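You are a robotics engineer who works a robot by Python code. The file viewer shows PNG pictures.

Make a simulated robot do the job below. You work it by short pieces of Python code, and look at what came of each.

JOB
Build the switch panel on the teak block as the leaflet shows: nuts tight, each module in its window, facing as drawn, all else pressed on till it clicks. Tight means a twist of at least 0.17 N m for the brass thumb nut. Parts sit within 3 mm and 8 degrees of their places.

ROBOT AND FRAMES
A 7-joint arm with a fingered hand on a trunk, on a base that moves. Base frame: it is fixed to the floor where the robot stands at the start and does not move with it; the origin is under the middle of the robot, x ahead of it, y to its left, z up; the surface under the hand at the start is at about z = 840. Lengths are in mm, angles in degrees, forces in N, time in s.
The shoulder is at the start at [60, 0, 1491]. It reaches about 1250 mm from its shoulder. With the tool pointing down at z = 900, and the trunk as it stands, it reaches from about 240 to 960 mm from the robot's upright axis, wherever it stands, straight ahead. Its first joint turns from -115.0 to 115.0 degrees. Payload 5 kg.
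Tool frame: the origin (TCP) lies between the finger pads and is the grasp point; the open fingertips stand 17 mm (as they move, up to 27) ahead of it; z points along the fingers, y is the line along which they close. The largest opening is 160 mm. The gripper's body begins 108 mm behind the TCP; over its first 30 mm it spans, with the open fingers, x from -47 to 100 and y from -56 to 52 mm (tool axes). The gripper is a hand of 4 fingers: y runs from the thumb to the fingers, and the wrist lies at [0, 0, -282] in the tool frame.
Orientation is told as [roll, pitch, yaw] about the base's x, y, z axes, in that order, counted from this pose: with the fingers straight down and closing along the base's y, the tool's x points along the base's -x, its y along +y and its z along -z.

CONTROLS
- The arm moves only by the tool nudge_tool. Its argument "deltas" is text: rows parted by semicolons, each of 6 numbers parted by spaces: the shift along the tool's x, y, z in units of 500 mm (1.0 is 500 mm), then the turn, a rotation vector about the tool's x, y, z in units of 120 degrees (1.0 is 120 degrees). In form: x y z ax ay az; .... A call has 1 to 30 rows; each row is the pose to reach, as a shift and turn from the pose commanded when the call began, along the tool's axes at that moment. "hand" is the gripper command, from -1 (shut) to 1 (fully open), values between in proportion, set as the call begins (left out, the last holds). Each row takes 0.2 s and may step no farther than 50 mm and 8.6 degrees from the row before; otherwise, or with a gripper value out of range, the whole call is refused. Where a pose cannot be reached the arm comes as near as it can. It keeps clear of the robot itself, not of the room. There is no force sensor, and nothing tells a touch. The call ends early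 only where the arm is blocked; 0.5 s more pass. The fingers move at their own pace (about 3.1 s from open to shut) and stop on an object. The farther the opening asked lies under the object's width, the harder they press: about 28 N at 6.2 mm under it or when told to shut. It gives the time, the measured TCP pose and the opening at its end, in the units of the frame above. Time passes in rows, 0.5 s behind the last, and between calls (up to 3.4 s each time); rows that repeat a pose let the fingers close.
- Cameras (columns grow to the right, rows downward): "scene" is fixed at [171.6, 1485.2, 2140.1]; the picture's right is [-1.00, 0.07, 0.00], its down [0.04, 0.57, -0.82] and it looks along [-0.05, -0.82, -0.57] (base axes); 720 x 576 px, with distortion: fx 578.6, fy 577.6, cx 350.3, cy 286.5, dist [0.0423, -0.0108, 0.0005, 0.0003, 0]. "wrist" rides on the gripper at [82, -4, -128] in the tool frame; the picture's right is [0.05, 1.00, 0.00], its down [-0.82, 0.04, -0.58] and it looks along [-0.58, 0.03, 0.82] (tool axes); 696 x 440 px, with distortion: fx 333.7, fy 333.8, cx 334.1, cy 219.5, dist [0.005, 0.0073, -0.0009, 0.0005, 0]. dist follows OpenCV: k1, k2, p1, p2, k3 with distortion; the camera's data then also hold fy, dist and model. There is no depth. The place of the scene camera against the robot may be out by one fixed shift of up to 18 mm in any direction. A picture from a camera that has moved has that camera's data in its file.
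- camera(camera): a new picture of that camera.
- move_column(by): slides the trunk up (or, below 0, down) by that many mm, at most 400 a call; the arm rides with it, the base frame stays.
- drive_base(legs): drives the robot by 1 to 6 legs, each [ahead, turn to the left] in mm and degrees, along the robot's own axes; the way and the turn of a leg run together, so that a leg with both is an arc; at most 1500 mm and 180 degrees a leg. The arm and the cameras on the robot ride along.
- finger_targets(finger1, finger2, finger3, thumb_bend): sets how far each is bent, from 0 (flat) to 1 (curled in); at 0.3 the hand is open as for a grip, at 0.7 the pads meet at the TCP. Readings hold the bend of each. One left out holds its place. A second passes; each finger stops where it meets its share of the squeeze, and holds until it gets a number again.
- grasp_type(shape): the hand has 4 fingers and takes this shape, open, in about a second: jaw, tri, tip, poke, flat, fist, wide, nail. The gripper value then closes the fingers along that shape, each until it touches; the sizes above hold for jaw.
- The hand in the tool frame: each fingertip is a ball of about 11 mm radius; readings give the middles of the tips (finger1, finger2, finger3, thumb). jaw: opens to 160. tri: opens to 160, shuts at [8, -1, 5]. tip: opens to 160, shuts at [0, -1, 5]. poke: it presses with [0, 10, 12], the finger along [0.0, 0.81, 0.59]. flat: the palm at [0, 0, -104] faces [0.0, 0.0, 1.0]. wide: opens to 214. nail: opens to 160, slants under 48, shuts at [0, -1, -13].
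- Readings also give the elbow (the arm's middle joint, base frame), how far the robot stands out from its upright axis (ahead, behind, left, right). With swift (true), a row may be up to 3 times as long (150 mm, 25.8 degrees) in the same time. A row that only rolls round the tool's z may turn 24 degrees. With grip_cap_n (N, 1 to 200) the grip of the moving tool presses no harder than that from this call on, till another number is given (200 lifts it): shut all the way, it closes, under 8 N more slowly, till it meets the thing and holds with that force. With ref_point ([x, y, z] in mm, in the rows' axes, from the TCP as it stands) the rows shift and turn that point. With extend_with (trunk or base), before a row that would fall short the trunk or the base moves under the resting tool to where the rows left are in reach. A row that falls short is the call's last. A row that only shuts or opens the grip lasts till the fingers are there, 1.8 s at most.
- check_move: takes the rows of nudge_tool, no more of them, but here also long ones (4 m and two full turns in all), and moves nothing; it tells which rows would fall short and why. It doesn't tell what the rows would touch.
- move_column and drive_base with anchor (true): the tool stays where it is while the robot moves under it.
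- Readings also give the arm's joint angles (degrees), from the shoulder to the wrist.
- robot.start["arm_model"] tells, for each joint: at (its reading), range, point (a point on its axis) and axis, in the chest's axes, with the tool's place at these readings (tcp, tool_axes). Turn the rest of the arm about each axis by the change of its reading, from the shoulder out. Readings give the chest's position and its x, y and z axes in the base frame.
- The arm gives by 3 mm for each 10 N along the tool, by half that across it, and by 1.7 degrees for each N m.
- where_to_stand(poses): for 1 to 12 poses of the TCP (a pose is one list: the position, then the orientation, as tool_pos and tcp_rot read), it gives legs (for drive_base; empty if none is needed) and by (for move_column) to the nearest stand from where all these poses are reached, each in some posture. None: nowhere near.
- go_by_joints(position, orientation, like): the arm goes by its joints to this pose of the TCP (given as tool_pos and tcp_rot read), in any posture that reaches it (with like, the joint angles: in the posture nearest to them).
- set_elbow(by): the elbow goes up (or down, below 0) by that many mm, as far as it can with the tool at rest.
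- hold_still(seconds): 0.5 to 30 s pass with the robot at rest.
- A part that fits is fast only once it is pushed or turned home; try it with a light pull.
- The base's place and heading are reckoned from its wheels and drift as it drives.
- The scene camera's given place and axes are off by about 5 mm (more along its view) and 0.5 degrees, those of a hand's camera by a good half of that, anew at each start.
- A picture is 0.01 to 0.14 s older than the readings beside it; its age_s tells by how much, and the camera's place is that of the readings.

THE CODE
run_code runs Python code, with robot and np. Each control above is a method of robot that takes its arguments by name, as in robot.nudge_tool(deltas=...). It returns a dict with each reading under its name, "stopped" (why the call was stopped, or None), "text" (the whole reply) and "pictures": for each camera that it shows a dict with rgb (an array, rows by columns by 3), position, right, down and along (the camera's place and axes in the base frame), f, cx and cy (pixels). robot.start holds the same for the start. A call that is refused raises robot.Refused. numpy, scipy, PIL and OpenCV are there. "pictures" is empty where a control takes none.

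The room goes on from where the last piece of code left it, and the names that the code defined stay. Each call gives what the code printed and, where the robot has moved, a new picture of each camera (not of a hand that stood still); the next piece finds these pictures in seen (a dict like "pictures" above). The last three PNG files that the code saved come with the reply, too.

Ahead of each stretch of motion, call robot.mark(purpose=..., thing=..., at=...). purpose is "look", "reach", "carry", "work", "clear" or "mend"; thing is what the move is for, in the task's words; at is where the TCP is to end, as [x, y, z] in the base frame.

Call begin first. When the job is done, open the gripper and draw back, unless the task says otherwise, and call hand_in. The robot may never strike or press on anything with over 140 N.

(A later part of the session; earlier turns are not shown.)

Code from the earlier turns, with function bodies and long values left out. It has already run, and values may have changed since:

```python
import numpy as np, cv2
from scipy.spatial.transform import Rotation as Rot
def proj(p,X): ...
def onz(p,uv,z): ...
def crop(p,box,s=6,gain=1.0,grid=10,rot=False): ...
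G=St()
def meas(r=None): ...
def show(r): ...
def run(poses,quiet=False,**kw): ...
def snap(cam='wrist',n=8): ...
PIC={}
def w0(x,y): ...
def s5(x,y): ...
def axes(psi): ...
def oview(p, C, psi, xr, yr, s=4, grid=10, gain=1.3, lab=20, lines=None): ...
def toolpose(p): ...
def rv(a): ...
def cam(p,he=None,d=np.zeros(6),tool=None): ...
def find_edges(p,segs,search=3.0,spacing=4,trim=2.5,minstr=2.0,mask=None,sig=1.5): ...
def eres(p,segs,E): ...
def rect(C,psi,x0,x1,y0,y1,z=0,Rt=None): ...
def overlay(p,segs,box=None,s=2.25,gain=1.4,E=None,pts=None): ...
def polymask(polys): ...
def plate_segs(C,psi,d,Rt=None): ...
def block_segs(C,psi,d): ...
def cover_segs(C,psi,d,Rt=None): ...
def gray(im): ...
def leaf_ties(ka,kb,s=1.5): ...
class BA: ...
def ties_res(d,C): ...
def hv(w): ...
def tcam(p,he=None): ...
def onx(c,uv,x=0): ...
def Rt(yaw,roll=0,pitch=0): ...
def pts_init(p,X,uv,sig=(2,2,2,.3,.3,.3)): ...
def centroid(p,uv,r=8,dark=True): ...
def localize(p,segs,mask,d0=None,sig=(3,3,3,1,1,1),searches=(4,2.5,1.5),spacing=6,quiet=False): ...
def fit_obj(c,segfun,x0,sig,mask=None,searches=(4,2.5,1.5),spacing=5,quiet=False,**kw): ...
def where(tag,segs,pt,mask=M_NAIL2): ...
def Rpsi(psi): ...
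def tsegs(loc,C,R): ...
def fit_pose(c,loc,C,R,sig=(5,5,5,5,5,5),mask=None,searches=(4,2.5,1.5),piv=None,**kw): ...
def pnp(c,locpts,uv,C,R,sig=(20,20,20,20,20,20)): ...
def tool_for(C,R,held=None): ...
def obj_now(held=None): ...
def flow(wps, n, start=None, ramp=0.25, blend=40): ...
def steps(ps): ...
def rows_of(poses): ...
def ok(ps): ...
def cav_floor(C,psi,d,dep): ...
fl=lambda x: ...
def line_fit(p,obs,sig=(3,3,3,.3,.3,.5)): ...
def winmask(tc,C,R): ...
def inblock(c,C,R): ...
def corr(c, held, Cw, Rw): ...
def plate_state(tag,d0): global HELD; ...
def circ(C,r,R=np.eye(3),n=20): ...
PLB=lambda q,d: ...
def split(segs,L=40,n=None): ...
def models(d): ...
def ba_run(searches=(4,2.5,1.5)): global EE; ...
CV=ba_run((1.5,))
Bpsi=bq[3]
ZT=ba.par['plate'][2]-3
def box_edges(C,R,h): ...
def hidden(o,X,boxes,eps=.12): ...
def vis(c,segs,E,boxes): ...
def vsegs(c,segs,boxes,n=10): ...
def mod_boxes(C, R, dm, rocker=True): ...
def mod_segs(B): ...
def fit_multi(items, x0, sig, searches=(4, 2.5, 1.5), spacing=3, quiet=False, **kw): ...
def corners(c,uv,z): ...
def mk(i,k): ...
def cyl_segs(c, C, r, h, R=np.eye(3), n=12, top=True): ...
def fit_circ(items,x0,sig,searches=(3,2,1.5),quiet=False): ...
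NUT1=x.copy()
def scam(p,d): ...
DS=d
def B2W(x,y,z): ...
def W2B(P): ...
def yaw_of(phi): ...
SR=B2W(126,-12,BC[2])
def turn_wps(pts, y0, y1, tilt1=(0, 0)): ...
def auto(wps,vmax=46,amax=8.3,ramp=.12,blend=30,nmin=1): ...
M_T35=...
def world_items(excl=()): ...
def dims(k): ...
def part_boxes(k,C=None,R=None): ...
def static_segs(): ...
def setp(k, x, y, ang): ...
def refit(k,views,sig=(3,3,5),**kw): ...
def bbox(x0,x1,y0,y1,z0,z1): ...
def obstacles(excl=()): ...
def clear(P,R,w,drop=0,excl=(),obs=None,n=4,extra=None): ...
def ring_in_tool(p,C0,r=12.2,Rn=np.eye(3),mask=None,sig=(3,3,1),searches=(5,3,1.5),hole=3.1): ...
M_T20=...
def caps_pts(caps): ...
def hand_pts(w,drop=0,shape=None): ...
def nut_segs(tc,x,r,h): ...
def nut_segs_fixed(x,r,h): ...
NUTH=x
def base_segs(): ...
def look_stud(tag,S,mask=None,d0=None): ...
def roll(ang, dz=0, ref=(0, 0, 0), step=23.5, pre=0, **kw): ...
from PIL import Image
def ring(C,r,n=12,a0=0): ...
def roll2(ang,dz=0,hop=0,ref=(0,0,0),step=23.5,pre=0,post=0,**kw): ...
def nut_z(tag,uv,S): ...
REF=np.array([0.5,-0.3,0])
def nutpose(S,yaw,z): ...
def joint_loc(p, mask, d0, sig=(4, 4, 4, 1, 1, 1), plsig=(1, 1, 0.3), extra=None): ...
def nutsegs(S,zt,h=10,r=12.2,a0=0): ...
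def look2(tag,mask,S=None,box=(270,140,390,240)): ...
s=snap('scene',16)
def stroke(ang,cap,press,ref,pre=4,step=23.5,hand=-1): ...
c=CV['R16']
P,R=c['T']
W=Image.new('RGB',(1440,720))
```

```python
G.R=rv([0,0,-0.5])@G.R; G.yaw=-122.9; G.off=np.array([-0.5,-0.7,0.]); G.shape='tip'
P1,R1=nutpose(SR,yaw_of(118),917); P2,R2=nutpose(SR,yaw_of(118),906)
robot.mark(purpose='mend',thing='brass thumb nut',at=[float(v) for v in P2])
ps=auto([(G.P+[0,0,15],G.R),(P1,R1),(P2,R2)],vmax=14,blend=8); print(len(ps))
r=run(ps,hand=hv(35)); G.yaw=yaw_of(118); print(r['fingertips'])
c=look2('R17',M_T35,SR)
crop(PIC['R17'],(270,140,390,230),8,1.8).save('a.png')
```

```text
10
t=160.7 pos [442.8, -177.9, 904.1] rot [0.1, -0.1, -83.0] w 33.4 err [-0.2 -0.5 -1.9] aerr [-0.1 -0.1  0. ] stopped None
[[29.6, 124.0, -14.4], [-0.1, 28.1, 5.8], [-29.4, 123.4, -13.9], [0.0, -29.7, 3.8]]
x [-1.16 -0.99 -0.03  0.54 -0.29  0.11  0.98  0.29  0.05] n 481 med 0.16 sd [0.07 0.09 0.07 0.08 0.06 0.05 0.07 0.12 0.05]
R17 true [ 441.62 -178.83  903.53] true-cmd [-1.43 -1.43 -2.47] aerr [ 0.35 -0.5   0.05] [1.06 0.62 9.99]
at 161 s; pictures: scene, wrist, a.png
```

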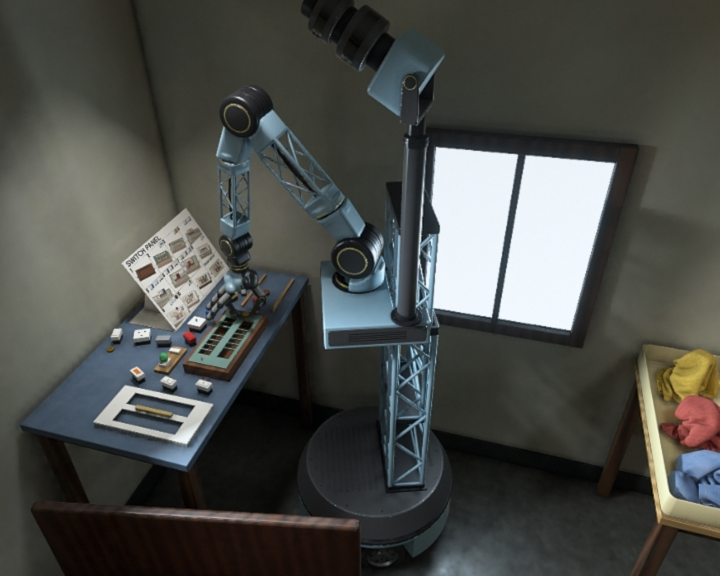

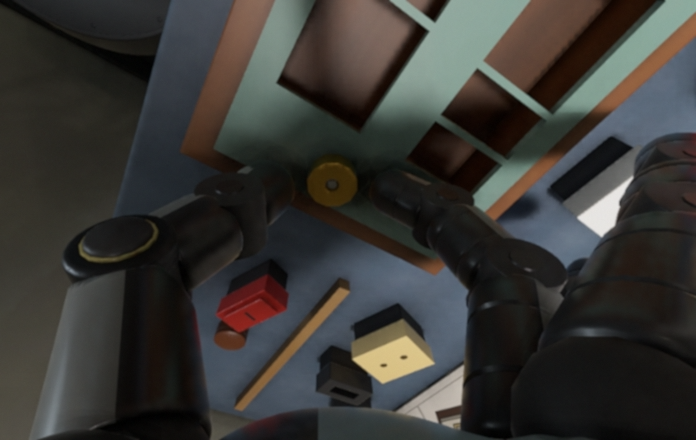

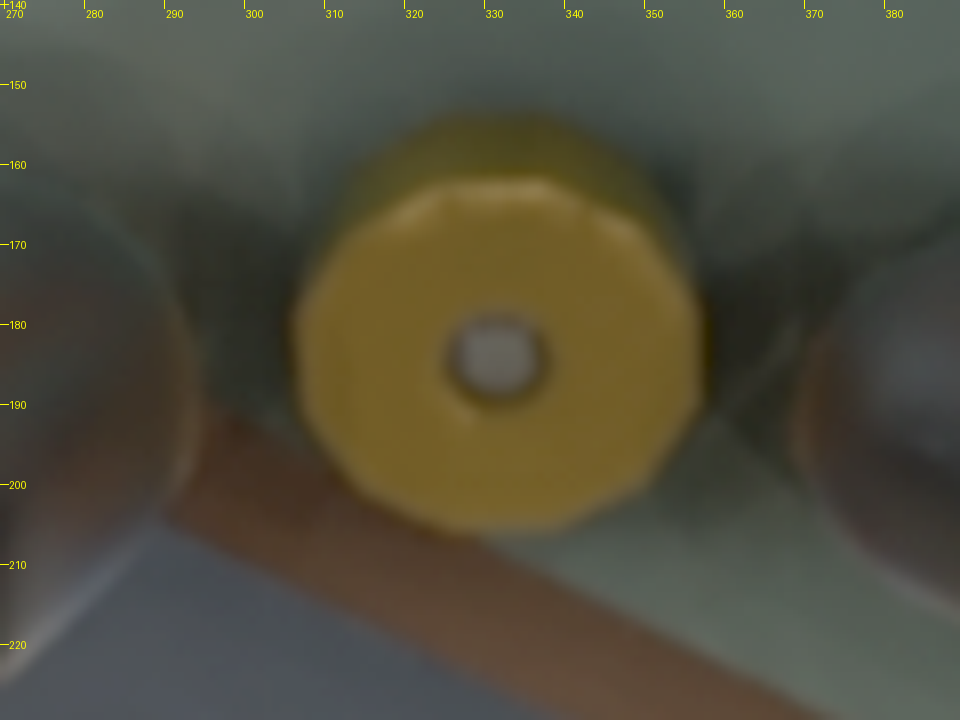

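```python
from scipy.ndimage import map_coordinates
def nut_phase(tag,uv,zt=893,arc=50,plot=False,both=True):
    c=CV[tag]; im=c['rgbf']; C=onz(c,[uv],zt); away=C[:2]-np.array(c['position'])[:2]; a0=np.arctan2(away[1],away[0])
    ye=(im[...,0]+im[...,1])/2-im[...,2]; lum=im.mean(2)
    rs=np.arange(9.5,14.5,.05); A=[];Rr=[];S=[]
    for side in ((0,1) if both else (0,)):
        for a in a0+side*np.pi+np.radians(np.arange(-arc,arc+.1,2)):
            Q=C+np.c_[rs*np.cos(a),rs*np.sin(a),0*rs]; u=proj(c,Q)
            v=map_coordinates(ye+.5*lum if side==0 else lum,[u[:,1],u[:,0]],order=3); g=np.clip(-np.gradient(v),0,None)**3
            A.append(a);Rr.append((g*rs).sum()/g.sum());S.append(side)
    A,Rr,S=map(np.array,(A,Rr,S)); out=[]
    for side in np.unique(S):
        a=A[S==side]; M=np.c_[np.cos(12*a),np.sin(12*a),np.ones_like(a),np.cos(a),np.sin(a)]; k=np.linalg.lstsq(M,Rr[S==side],rcond=None)[0]
        out.append((round(np.degrees(np.arctan2(k[1],k[0]))/12%30,1),round(np.hypot(k[0],k[1]),2)))
    print(tag,'vertex angle mod 30 (far side, near side):',out); return out
for tag,uv,z in(('R8',(327.7,189.7),896.6),('R9',(330.6,191),896.6),('R10',(331.1,187.9),895.5),('R11',(330.2,189.2),895.5),('R12',(331,187.5),894.7),('R13',(327.8,186.6),894.7),('R14',(330.3,188.2),893.8),('R15',(329.1,185),893.8),('R16',(331.1,135.6),893),('R17',(331.6,184.3),893)):
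    nut_phase(tag,uv,z,45)
nut_z('R15',(329.1,185),SR);nut_z('R16',(331.1,135.6),SR);nut_z('R17',(331.6,184.3),SR)
```

```text
R8 vertex angle mod 30 (far side, near side): [(np.float64(8.3), np.float64(0.14)), (np.float64(7.2), np.float64(0.18))]
R9 vertex angle mod 30 (far side, near side): [(np.float64(9.4), np.float64(0.14)), (np.float64(5.0), np.float64(0.36))]
R10 vertex angle mod 30 (far side, near side): [(np.float64(6.9), np.float64(0.16)), (np.float64(14.8), np.float64(0.08))]
R11 vertex angle mod 30 (far side, near side): [(np.float64(8.4), np.float64(0.13)), (np.float64(7.8), np.float64(0.16))]
R12 vertex angle mod 30 (far side, near side): [(np.float64(29.1), np.float64(0.17)), (np.float64(25.9), np.float64(0.72))]
R13 vertex angle mod 30 (far side, near side): [(np.float64(27.0), np.float64(0.11)), (np.float64(27.0), np.float64(0.17))]
R14 vertex angle mod 30 (far side, near side): [(np.float64(28.5), np.float64(0.19)), (np.float64(24.9), np.float64(0.2))]
R15 vertex angle mod 30 (far side, near side): [(np.float64(27.6), np.float64(0.13)), (np.float64(26.7), np.float64(0.2))]
R16 vertex angle mod 30 (far side, near side): [(np.float64(28.1), np.float64(0.14)), (np.float64(25.2), np.float64(0.13))]
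R17 vertex angle mod 30 (far side, near side): [(np.float64(26.8), np.float64(0.13)), (np.float64(26.1), np.float64(0.15))]
R15 hole at [ 442.64 -177.54  894.02] lateral -0.46
R16 hole at [ 442.12 -177.6   891.26] lateral -0.07
R17 hole at [ 441.94 -177.69  892.07] lateral -0.25
at 161 s; pictures: none, as the robot has not moved
```

```python
W=Image.new('RGB',(1440,960))
for i,(k,uv) in enumerate((('R11',(330.2,189.2)),('R13',(327.8,186.6)),('R15',(329.1,185)),('R12',(331,187.5)),('R14',(330.3,188.2)),('R17',(331.6,184.3)))):
    u,v=int(round(uv[0])),int(round(uv[1])); W.paste(crop(PIC[k],(u-12,v-12,u+12,v+12),20,2.0),((i%3)*480,(i//3)*480))
W.save('a.png')
# fit the nut outline in height with the stud's axis fixed
for tag in('R8','R11','R13','R15','R16','R17'):
    c=CV[tag]; away=SR[:2]-np.array(c['position'])[:2]
    ph={'R8':8,'R11':8}.get(tag,27)
    def sf(x):
        C=np.array([SR[0]+x[0],SR[1]+x[1],x[2]]); top=ring(C,x[3],12,ph); bot=[e for e in ring(C-[0,0,x[4]],x[3],12,ph) if ((e[0]+e[1])/2-C)[:2]@away/np.linalg.norm(away)<-8]
        return top+bot
    x0=[0,0,{'R8':896.6,'R11':895.6,'R13':894.3,'R15':894,'R16':891.5,'R17':892.3}[tag],12.2,10]
    print(tag,end=' '); fit_obj(c,sf,x0,(.5,.5,2,.3,1),searches=(2,1.5,1),spacing=2)
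```

```text
R8 fit [ -0.03   0.21 896.67  11.79   9.47] n [62] med [0.11] sd [0.11 0.43 0.8  0.08 0.21]
R11 fit [  0.32   0.24 896.05  11.94   9.87] n [65] med [0.09] sd [0.1  0.43 0.78 0.07 0.18]
R13 fit [  0.89   0.32 894.4   11.94   9.69] n [63] med [0.1] sd [0.1  0.43 0.8  0.08 0.2 ]
R15 fit [  0.32   0.23 894.04  11.92   9.05] n [63] med [0.12] sd [0.1  0.43 0.8  0.08 0.2 ]
R16 fit [ -0.    -0.22 892.08  11.98  10.45] n [77] med [0.09] sd [0.21 0.36 0.97 0.09 0.21]
R17 fit [ -0.11  -0.11 892.59  12.09   9.62] n [64] med [0.09] sd [0.09 0.43 0.8  0.08 0.19]
at 161 s; pictures: a.png
```

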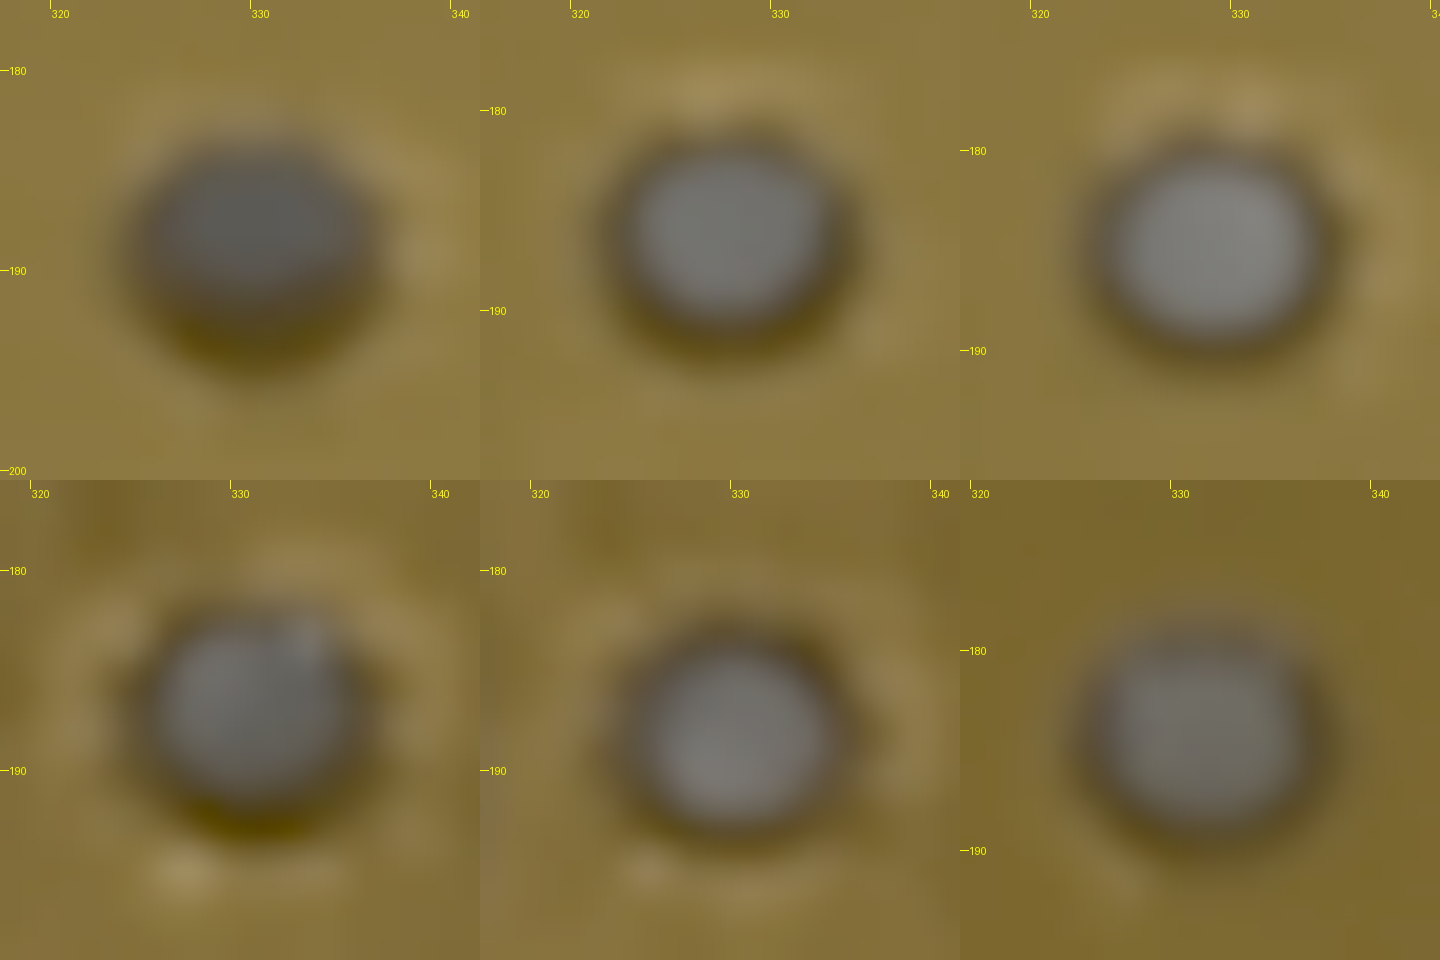

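```python
robot.mark(purpose='work',thing='brass thumb nut',at=[float(v) for v in G.P])
Pa=G.P+G.R@[0.8,0.4,0]
r=run([(Pa,G.R),(Pa-[0,0,1],G.R),(Pa-[0,0,2.5],G.R),(Pa-[0,0,4],G.R),(Pa-[0,0,4],G.R)],hand=-1,grip_cap_n=20); print(r['fingertips'],r['bend'])
c=look2('R18',M_T20,SR); nut_phase('R18',(331,186),893,40)
crop(PIC['R18'],(270,140,390,230),8,1.8).save('a.png')
```

```text
t=163.2 pos [444.3, -177.3, 906.9] rot [0.3, -0.2, -83.2] w 12.4 err [ 1.  -0.7  4.9] aerr [-0.2 -0.3 -0.2] stopped None
[[30.0, 100.2, 2.6], [-0.4, 11.1, 3.6], [-29.5, 101.8, 1.8], [0.0, -11.5, 1.8]] [0.23, 0.7, 0.22, 0.68]
x [ 2.07  2.3   0.64 -0.06  2.04  0.56 -1.96 -0.02  0.46] n 388 med 0.29 sd [0.09 0.13 0.08 0.1  0.07 0.07 0.12 0.17 0.07]
R18 true [ 446.46 -175.55  907.33] true-cmd [3.12 1.   5.33] aerr [-0.23  1.59  0.21] [-1.53 -4.12 13.91]
code90:10: RuntimeWarning: invalid value encountered in scalar divide
  A.append(a);Rr.append((g*rs).sum()/g.sum());S.append(side)
R18 vertex angle mod 30 (far side, near side): [(np.float64(nan), np.float64(nan)), (np.float64(3.6), np.float64(0.35))]
at 163 s; pictures: scene, wrist, a.png
```

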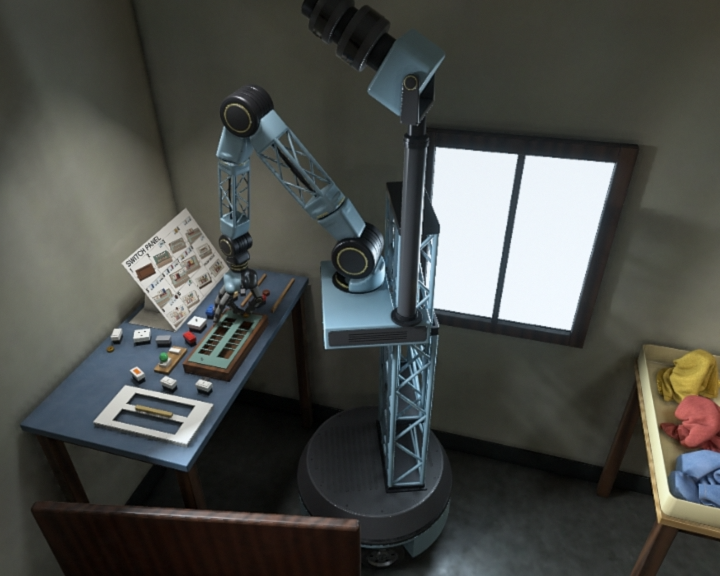

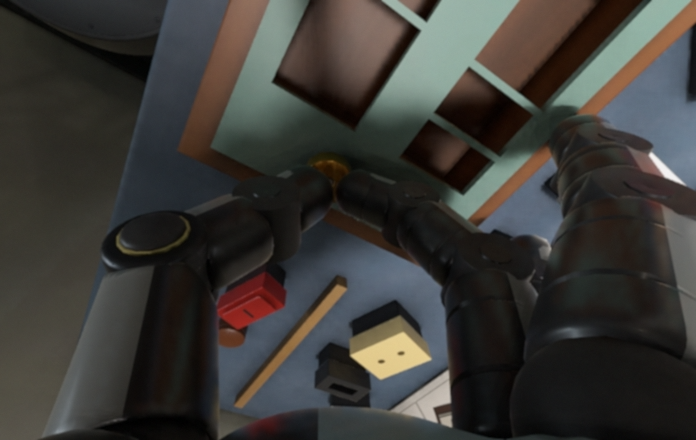

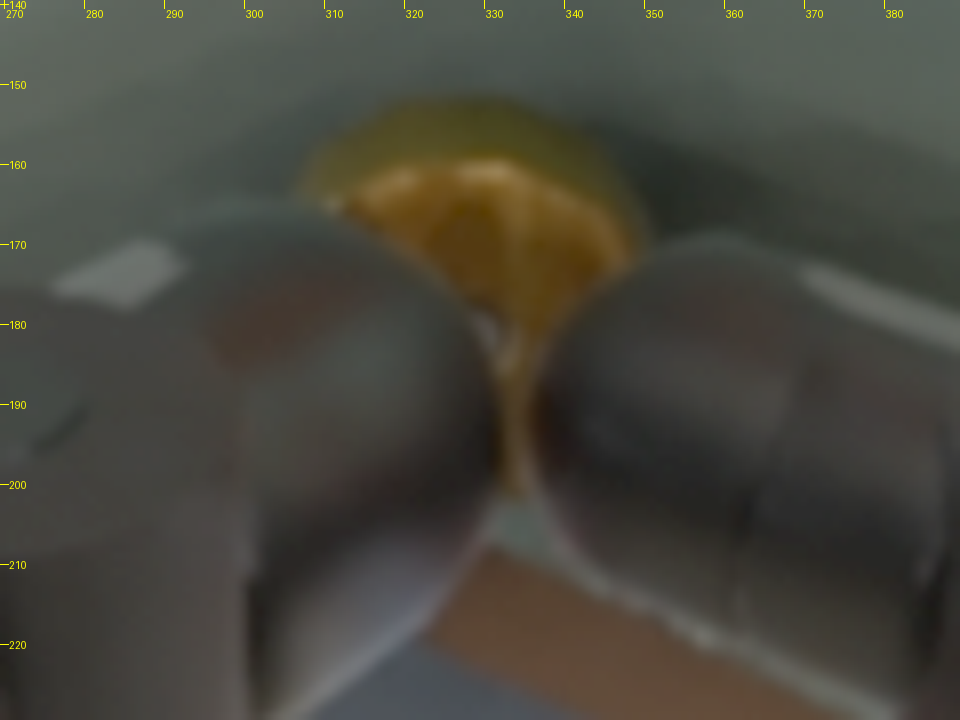

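```python
r=roll2(24,2,0,(0.5,-1.5,0),step=6)
G.off=np.array([0.,-0.7,5])
c=look2('R19',M_T20,SR)
W=Image.new('RGB',(1440,720))
for i,k in enumerate(('R18','R19')): W.paste(crop(PIC[k],(294,142,366,214),10,2.0),(i*720,0))
W.save('a.png')
```

```text
t=164.6 pos [444.7, -178.9, 905.2] rot [0.6, 0.0, -106.7] w 13.6 err [ 1.6 -1.7  5.2] aerr [-0.2 -0.6  0.3] stopped None
  tips [[30.0, 95.7, 4.0], [-0.4, 11.1, 3.6], [-30.1, 95.0, 3.7], [0.0, -11.5, 1.8]] j [16.9, 33.5, -8.6, 137.8, 30.1, 9.8, -37.3] [250.0, -230.0]
x [-0.4  -1.6   0.57  0.    0.17 -0.08  0.49  0.36  0.03] n 462 med 0.10 sd [0.08 0.12 0.06 0.06 0.05 0.04 0.1  0.08 0.05]
R19 true [ 444.19 -178.41  906.5 ] true-cmd [ 1.11 -1.25  6.5 ] aerr [-0.06 -0.4   0.33] [ 0.15 -2.23 12.93]
at 165 s; pictures: scene, wrist, a.png
```

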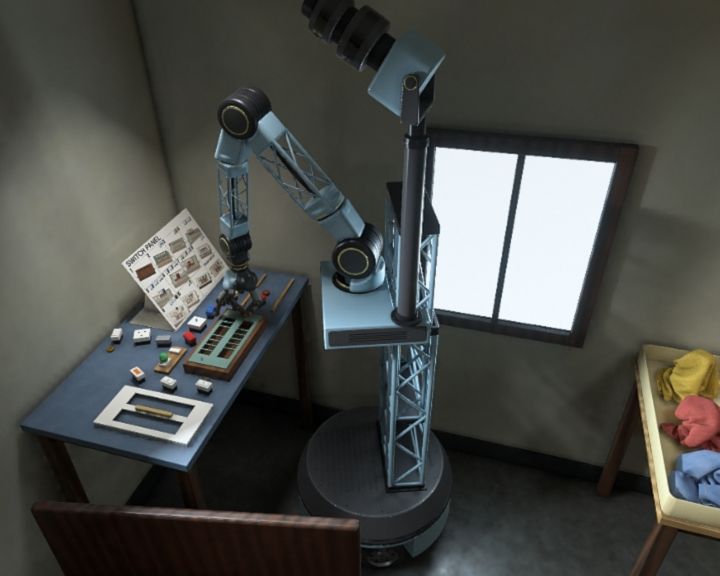

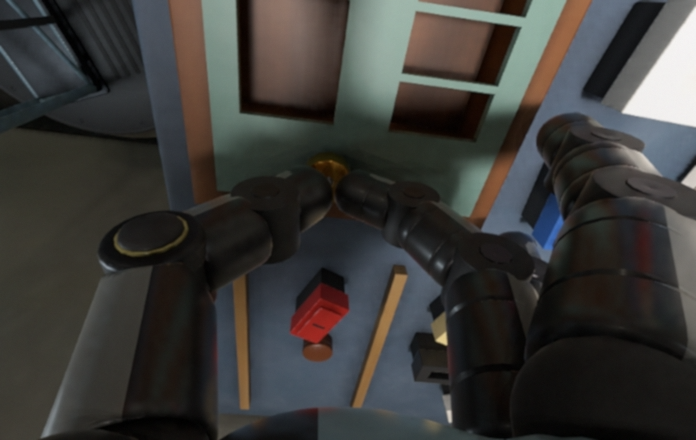

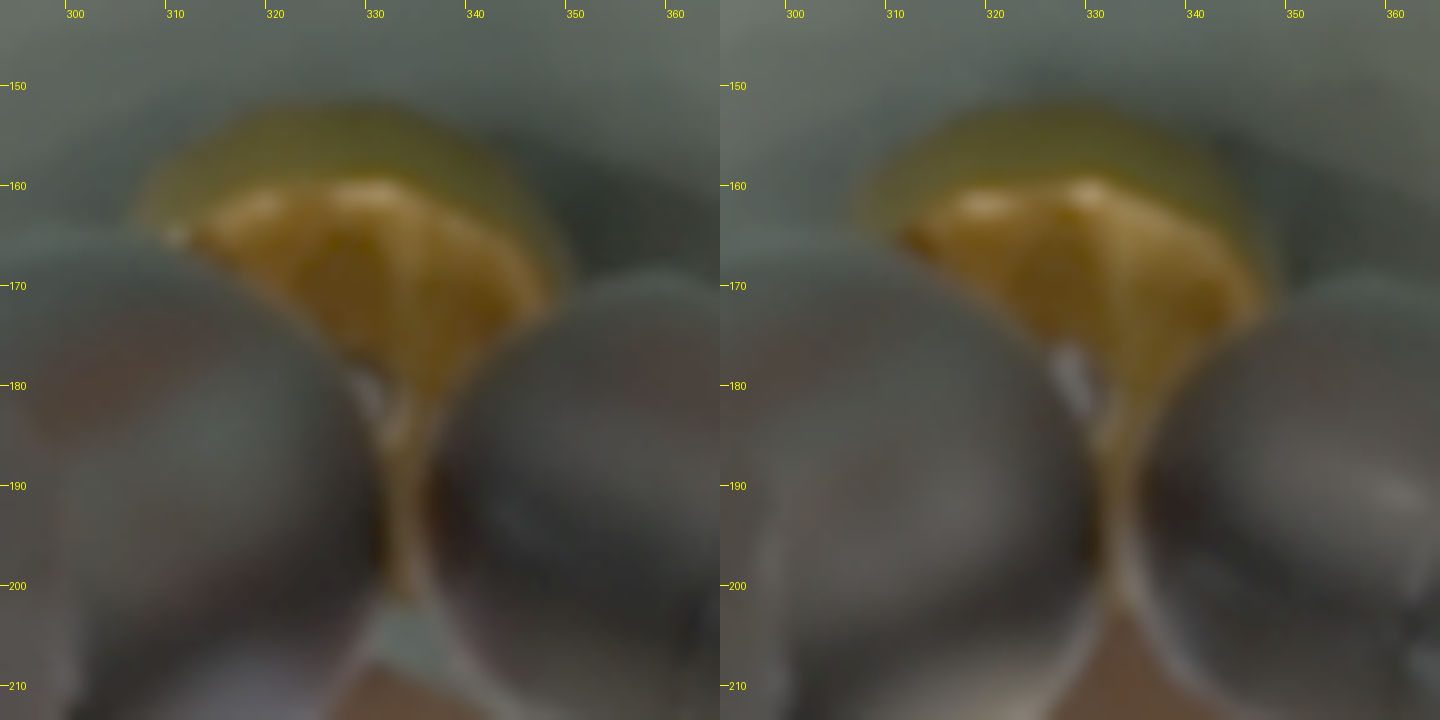

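```python
r=roll2(24,0.5,0,(0.3,-1.5,0),step=6)
G.off=np.array([1.,-1,6.5])
c=look2('R20',M_T20,SR)
W=Image.new('RGB',(1440,720))
for i,k in enumerate(('R19','R20')): W.paste(crop(PIC[k],(294,142,366,214),10,2.0),(i*720,0))
W.save('a.png')
```

```text
t=165.8 pos [444.7, -178.0, 906.4] rot [0.2, 0.2, -130.4] w 14.4 err [ 2.  -0.4  6.9] aerr [ 0.  -0.3  0.6] stopped None
  tips [[30.0, 95.7, 4.0], [0.1, 11.7, 3.1], [-30.1, 95.0, 3.7], [-0.7, -12.5, 0.6]] j [12.1, 34.0, -14.1, 137.7, 42.0, 11.9, -25.0] [230.0, -260.0]
x [-0.42 -0.43 -0.08  0.03  0.04  0.09  0.59  0.18 -0.02] n 470 med 0.08 sd [0.06 0.1  0.05 0.06 0.06 0.04 0.08 0.07 0.04]
R20 true [ 443.37 -178.96  906.79] true-cmd [ 0.7  -1.32  7.29] aerr [-0.04 -0.26  0.78] [ 0.21 -1.81 13.23]
at 166 s; pictures: scene, wrist, a.png
```

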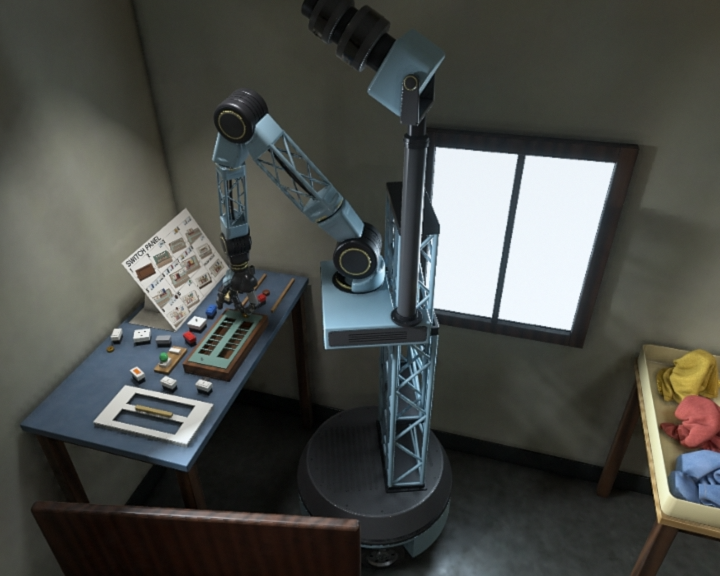

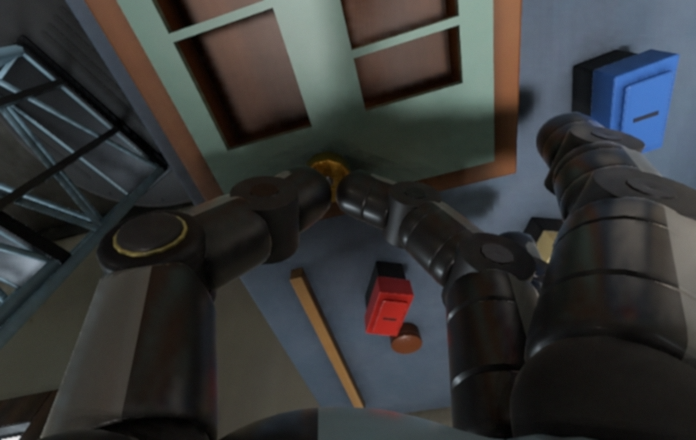

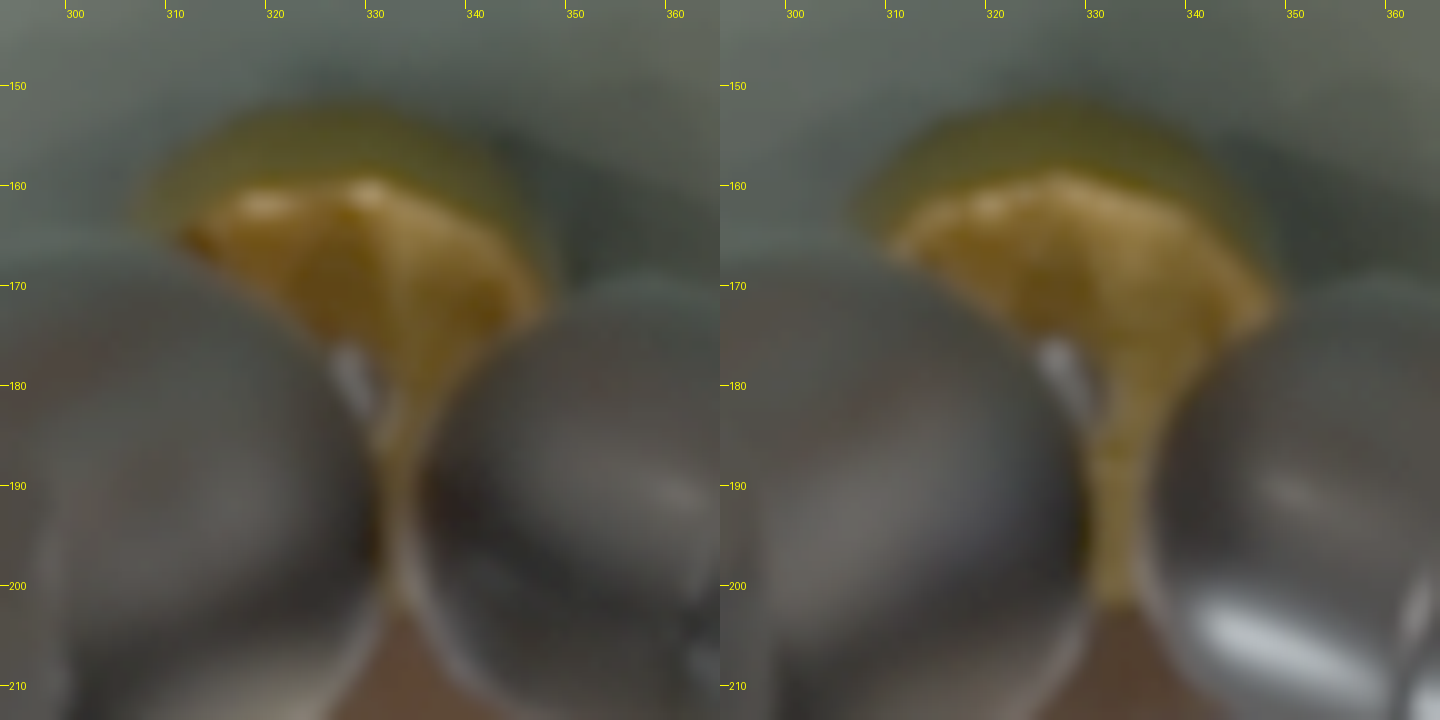

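```python
r=roll2(20,0,0,(0.3,-1.5,0),step=6)
G.off=np.array([.7,-1.3,7.3])
c=look2('R21',M_T20,SR)
W=Image.new('RGB',(1440,720))
for i,k in enumerate(('R20','R21')): W.paste(crop(PIC[k],(294,142,366,214),10,2.0),(i*720,0))
W.save('a.png')
```

```text
t=166.8 pos [442.8, -181.1, 906.6] rot [0.3, 0.4, -150.4] w 15.2 err [ 0.6 -3.2  7.1] aerr [-0.1 -0.5  0.6] stopped None
  tips [[30.0, 95.7, 4.0], [0.1, 11.7, 3.1], [-30.1, 95.0, 3.7], [-0.7, -12.5, 0.6]] j [9.3, 34.4, -17.5, 137.9, 49.7, 13.1, -12.3] [210.0, -280.0]
x [-0.03  0.18 -0.6   0.13 -0.17 -0.81 -0.29  2.62 -0.98] n 534 med 0.12 sd [0.06 0.09 0.06 0.04 0.07 0.03 0.07 0.06 0.03]
R21 true [ 442.26 -178.96  906.9 ] true-cmd [ 0.06 -1.07  7.4 ] aerr [ 0.02 -0.68 -0.43] [ 0.42 -1.27 13.35]
at 167 s; pictures: scene, wrist, a.png
```

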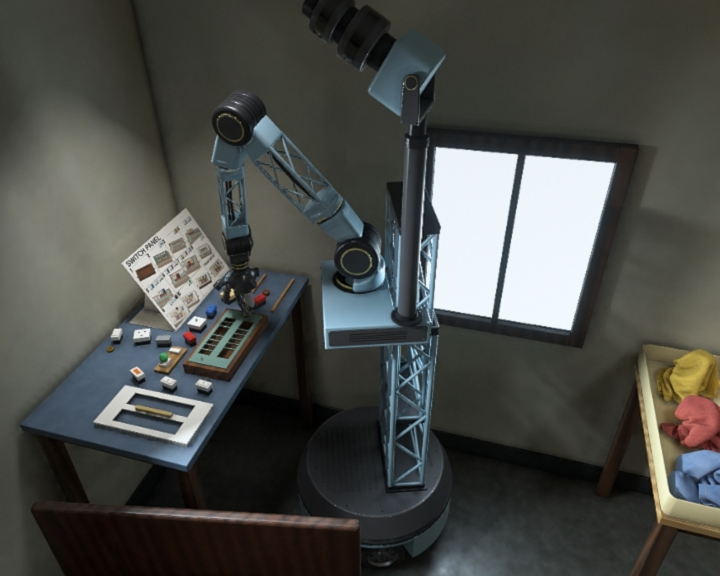

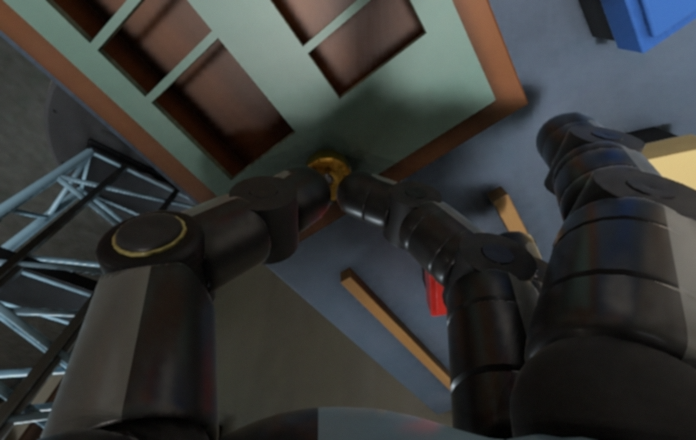

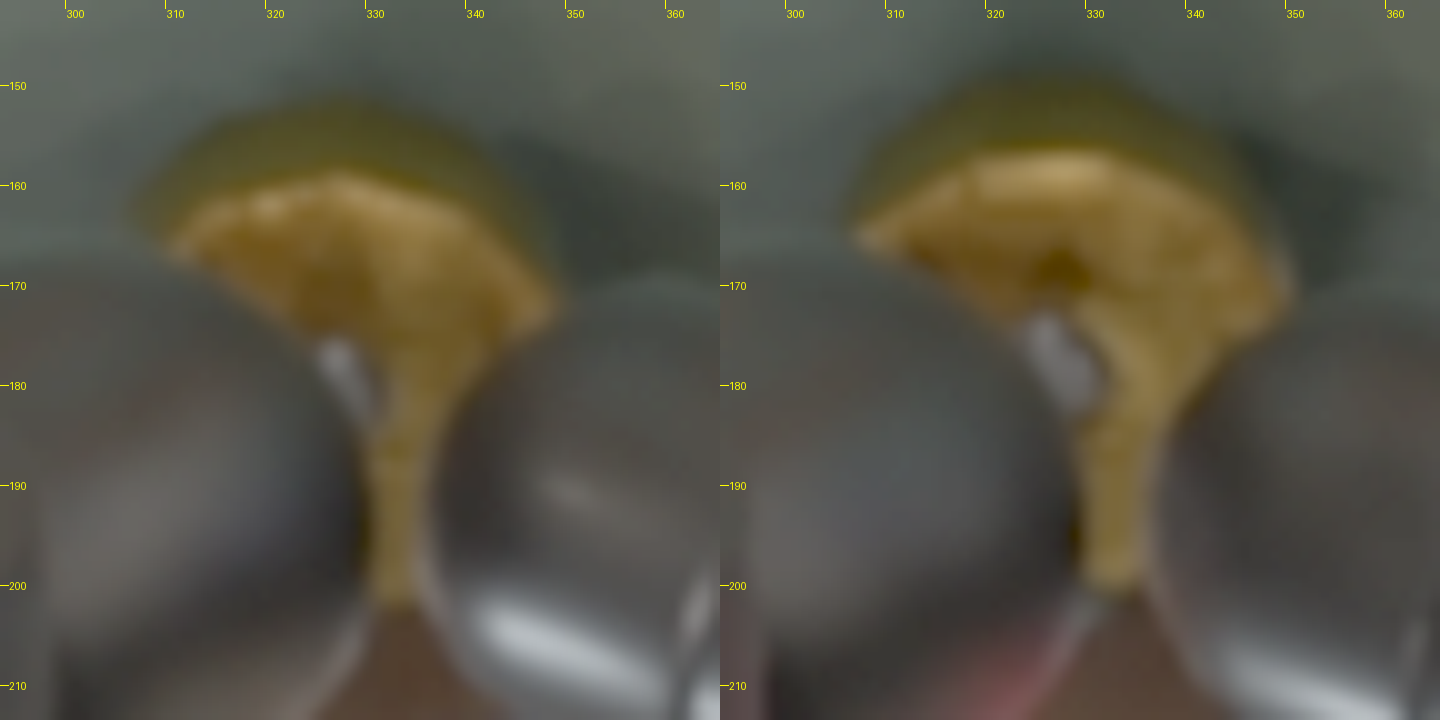

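```python
def relook(tag,mask,off,aerr=None,plsig=(.3,.3,.03),S=None):
    p=PIC[tag]; P0,R0=toolpose(p); d0=np.r_[p['cmd'][0]-P0+off,0,0,0]
    best=None
    for dd in ([0,0,0],[1,0,0],[-1,0,0],[0,1,0],[0,-1,0]):
        import io,contextlib
        with contextlib.redirect_stdout(io.StringIO()): c=joint_loc(p,mask,d0+np.r_[dd,0,0,0],plsig=plsig)
        r=np.abs(eres(c,c['S'],c['E'])); sc=(r<.4).sum()
        if best is None or sc>best[0]: best=(sc,c)
    c=CV[tag]=best[1]; P,R=c['T']
    print(tag,'inl',best[0],'/',len(c['E']),'plate',c['x'][6:],'true',P,'true-cmd',P-p['cmd'][0],'aerr',Rot.from_matrix(R@p['cmd'][1].T).as_rotvec(degrees=True),'' if S is None else R.T@(S+[0,0,14]-P))
    return c
robot.mark(purpose='clear',thing='brass thumb nut',at=[float(v) for v in G.P+[0,0,20]])
r=run([(G.P+[0,0,z],G.R) for z in(5,11,17,20)],hand=hv(30))
PIC['R22']=snap('wrist',16)
relook('R17',M_T35,[-1.4,-1.4,-2.4],S=SR);relook('R19',M_T20,[1,-1.2,6.5],S=SR);relook('R20',M_T20,[.7,-1.3,7.3],S=SR);relook('R21',M_T20,[0,-2,7.3],S=SR);relook('R22',M_T35,[-.5,-1,-1.5],S=SR)
crop(PIC['R22'],(270,110,390,200),8,1.8).save('a.png')
```

```text
t=168.0 pos [443.0, -179.2, 917.5] rot [0.1, 0.3, -151.1] w 29.3 err [ 0.8 -1.3 -2. ] aerr [ 0.1 -0.3 -0.1] stopped None
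R17 inl 545 / 594 plate [ 0.62  0.67 -0.05] true [ 442.08 -178.3   903.89] true-cmd [-0.96 -0.9  -2.11] aerr [-0.14 -0.14 -0.06] [ 0.67  0.16 10.34]
R19 inl 448 / 463 plate [0.4  0.39 0.01] true [ 444.21 -178.31  906.5 ] true-cmd [ 1.13 -1.15  6.5 ] aerr [-0.07 -0.4   0.32] [ 0.05 -2.22 12.94]
R20 inl 460 / 470 plate [ 0.56  0.16 -0.01] true [ 443.38 -178.92  906.8 ] true-cmd [ 0.71 -1.28  7.3 ] aerr [-0.06 -0.25  0.78] [ 0.18 -1.8  13.24]
R21 inl 508 / 542 plate [ 0.51 -0.01 -0.01] true [ 441.54 -179.72  907.08] true-cmd [-0.66 -1.83  7.58] aerr [-0.07 -0.54  0.55] [ 1.48 -1.57 13.54]
R22 inl 518 / 559 plate [ 0.47 -0.02 -0.01] true [ 441.19 -177.66  918.25] true-cmd [-1.01  0.23 -1.25] aerr [-0.07 -0.38 -0.07] [ 0.75  0.36 24.71]
at 168 s; pictures: scene, wrist, a.png
```

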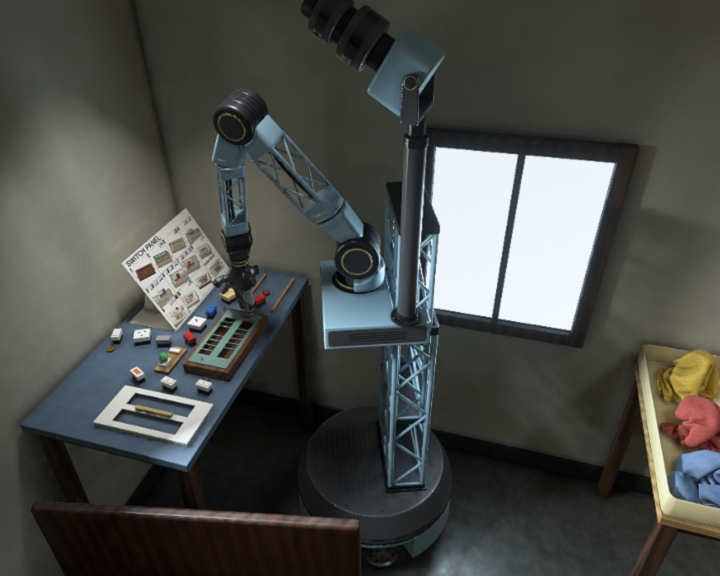

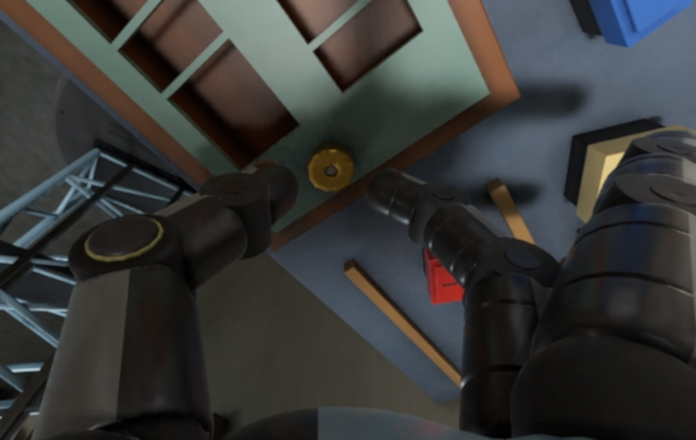

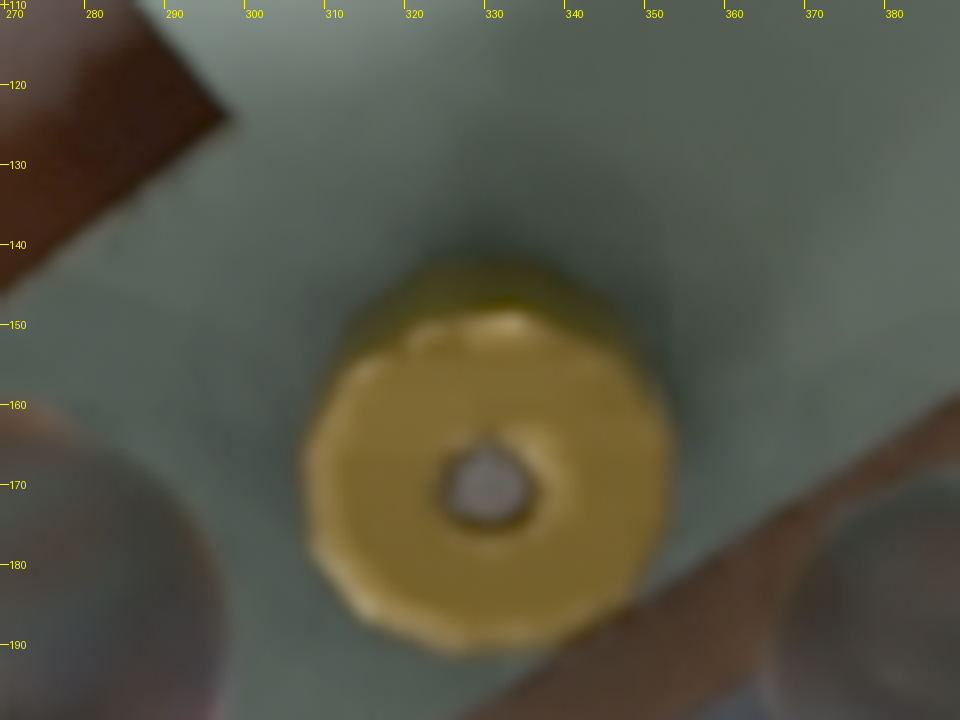

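```python
G.off=np.array([-0.8,-0.2,-1.6])
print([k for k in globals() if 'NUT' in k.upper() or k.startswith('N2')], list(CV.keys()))
N2=B2W(-124,380,ZT); print(N2)
G.shape='nail'
for phi in range(0,360,15):
    row=[]
    for pit in(-20,-10,0,10,20):
        R=Rt(yaw_of(phi),0,pit); cl=clear(N2+[0,0,0],R,30,0,excl=('table',),n=1)[0]; row.append('%5.1f %-6s%-5s'%cl)
    print(phi,' | '.join(row))
G.shape='tip'
# where was nut 2 seen
out=[]
for k,c in CV.items():
    u=proj(c,N2+[0,0,10]); 
    if 10<u[0]<686 and 10<u[1]<430: out.append((k,np.round(u),round(np.linalg.norm(c['position']-N2))))
print(out)
```

```text
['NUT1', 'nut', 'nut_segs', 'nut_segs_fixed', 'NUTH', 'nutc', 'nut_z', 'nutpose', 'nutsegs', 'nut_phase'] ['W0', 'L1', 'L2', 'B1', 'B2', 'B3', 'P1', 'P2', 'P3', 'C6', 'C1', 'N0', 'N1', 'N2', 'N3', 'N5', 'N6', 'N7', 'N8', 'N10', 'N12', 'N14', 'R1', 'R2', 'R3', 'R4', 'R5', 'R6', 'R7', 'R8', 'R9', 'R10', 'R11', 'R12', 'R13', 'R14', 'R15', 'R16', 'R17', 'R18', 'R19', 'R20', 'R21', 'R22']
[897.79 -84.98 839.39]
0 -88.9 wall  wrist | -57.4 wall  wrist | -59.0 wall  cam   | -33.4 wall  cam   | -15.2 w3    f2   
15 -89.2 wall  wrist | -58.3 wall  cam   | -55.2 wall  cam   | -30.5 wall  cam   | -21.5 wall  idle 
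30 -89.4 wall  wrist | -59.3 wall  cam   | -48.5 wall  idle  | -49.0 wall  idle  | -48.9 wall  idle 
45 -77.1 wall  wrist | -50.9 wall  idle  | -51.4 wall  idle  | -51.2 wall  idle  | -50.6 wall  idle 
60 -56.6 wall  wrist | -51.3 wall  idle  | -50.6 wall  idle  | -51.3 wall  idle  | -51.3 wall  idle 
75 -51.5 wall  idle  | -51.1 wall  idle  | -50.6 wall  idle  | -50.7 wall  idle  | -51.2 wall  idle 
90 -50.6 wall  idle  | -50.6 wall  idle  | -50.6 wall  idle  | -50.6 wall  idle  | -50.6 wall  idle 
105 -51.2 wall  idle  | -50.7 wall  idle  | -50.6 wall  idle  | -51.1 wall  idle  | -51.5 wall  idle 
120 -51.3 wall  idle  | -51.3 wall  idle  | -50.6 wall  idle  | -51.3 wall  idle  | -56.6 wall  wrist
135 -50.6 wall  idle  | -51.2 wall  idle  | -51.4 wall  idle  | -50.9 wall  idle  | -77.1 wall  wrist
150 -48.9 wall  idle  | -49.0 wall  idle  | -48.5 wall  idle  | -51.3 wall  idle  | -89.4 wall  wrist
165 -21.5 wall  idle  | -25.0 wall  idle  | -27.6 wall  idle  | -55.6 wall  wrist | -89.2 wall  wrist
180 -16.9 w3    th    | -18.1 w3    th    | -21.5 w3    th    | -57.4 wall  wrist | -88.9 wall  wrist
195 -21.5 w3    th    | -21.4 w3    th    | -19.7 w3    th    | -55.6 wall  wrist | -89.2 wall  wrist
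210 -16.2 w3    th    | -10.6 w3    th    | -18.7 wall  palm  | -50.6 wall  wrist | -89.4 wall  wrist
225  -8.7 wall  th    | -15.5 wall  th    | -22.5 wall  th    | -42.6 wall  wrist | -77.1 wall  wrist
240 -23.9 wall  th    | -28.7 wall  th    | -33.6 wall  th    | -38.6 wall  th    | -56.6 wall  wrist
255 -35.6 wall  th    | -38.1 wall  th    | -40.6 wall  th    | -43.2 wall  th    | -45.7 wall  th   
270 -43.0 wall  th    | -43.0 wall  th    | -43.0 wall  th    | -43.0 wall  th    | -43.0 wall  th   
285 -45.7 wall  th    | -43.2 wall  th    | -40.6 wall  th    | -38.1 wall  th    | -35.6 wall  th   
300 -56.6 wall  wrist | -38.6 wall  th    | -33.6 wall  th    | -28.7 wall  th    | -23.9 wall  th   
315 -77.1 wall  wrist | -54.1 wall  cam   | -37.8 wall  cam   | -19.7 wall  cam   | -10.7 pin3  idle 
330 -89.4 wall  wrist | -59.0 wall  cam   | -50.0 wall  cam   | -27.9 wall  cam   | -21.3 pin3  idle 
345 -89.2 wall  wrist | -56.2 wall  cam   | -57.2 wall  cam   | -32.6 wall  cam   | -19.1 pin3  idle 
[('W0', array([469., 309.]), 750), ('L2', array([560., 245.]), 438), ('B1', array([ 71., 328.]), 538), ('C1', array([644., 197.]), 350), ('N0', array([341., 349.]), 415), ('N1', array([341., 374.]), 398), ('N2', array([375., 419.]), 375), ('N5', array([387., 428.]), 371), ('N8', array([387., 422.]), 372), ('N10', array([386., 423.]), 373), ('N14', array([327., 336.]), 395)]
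at 168 s; pictures: none, as the robot has not moved
```

```python
s=snap('scene',12); PIC['S6']=s; sc=scam(s,DS)
crop(s,(60,280,230,420),7,1.5).save('a.png')
W=Image.new('RGB',(1400,1200))
for i,k in enumerate(('L2','N14','N0','C1')):
    c=CV[k]; W.paste(oview(c,B2W(0,0,ZT),Bpsi,(-300,50),(180,480),s=2,gain=1.6),((i%2)*700,(i//2)*600))
W.save('b.png')
print(NUT1,NUTH)
```

```text
[716.48 102.88 848.09  11.96] [  0.13  -0.59  -7.38  -5.23 -20.56]
at 168 s; pictures: a.png, b.png
```

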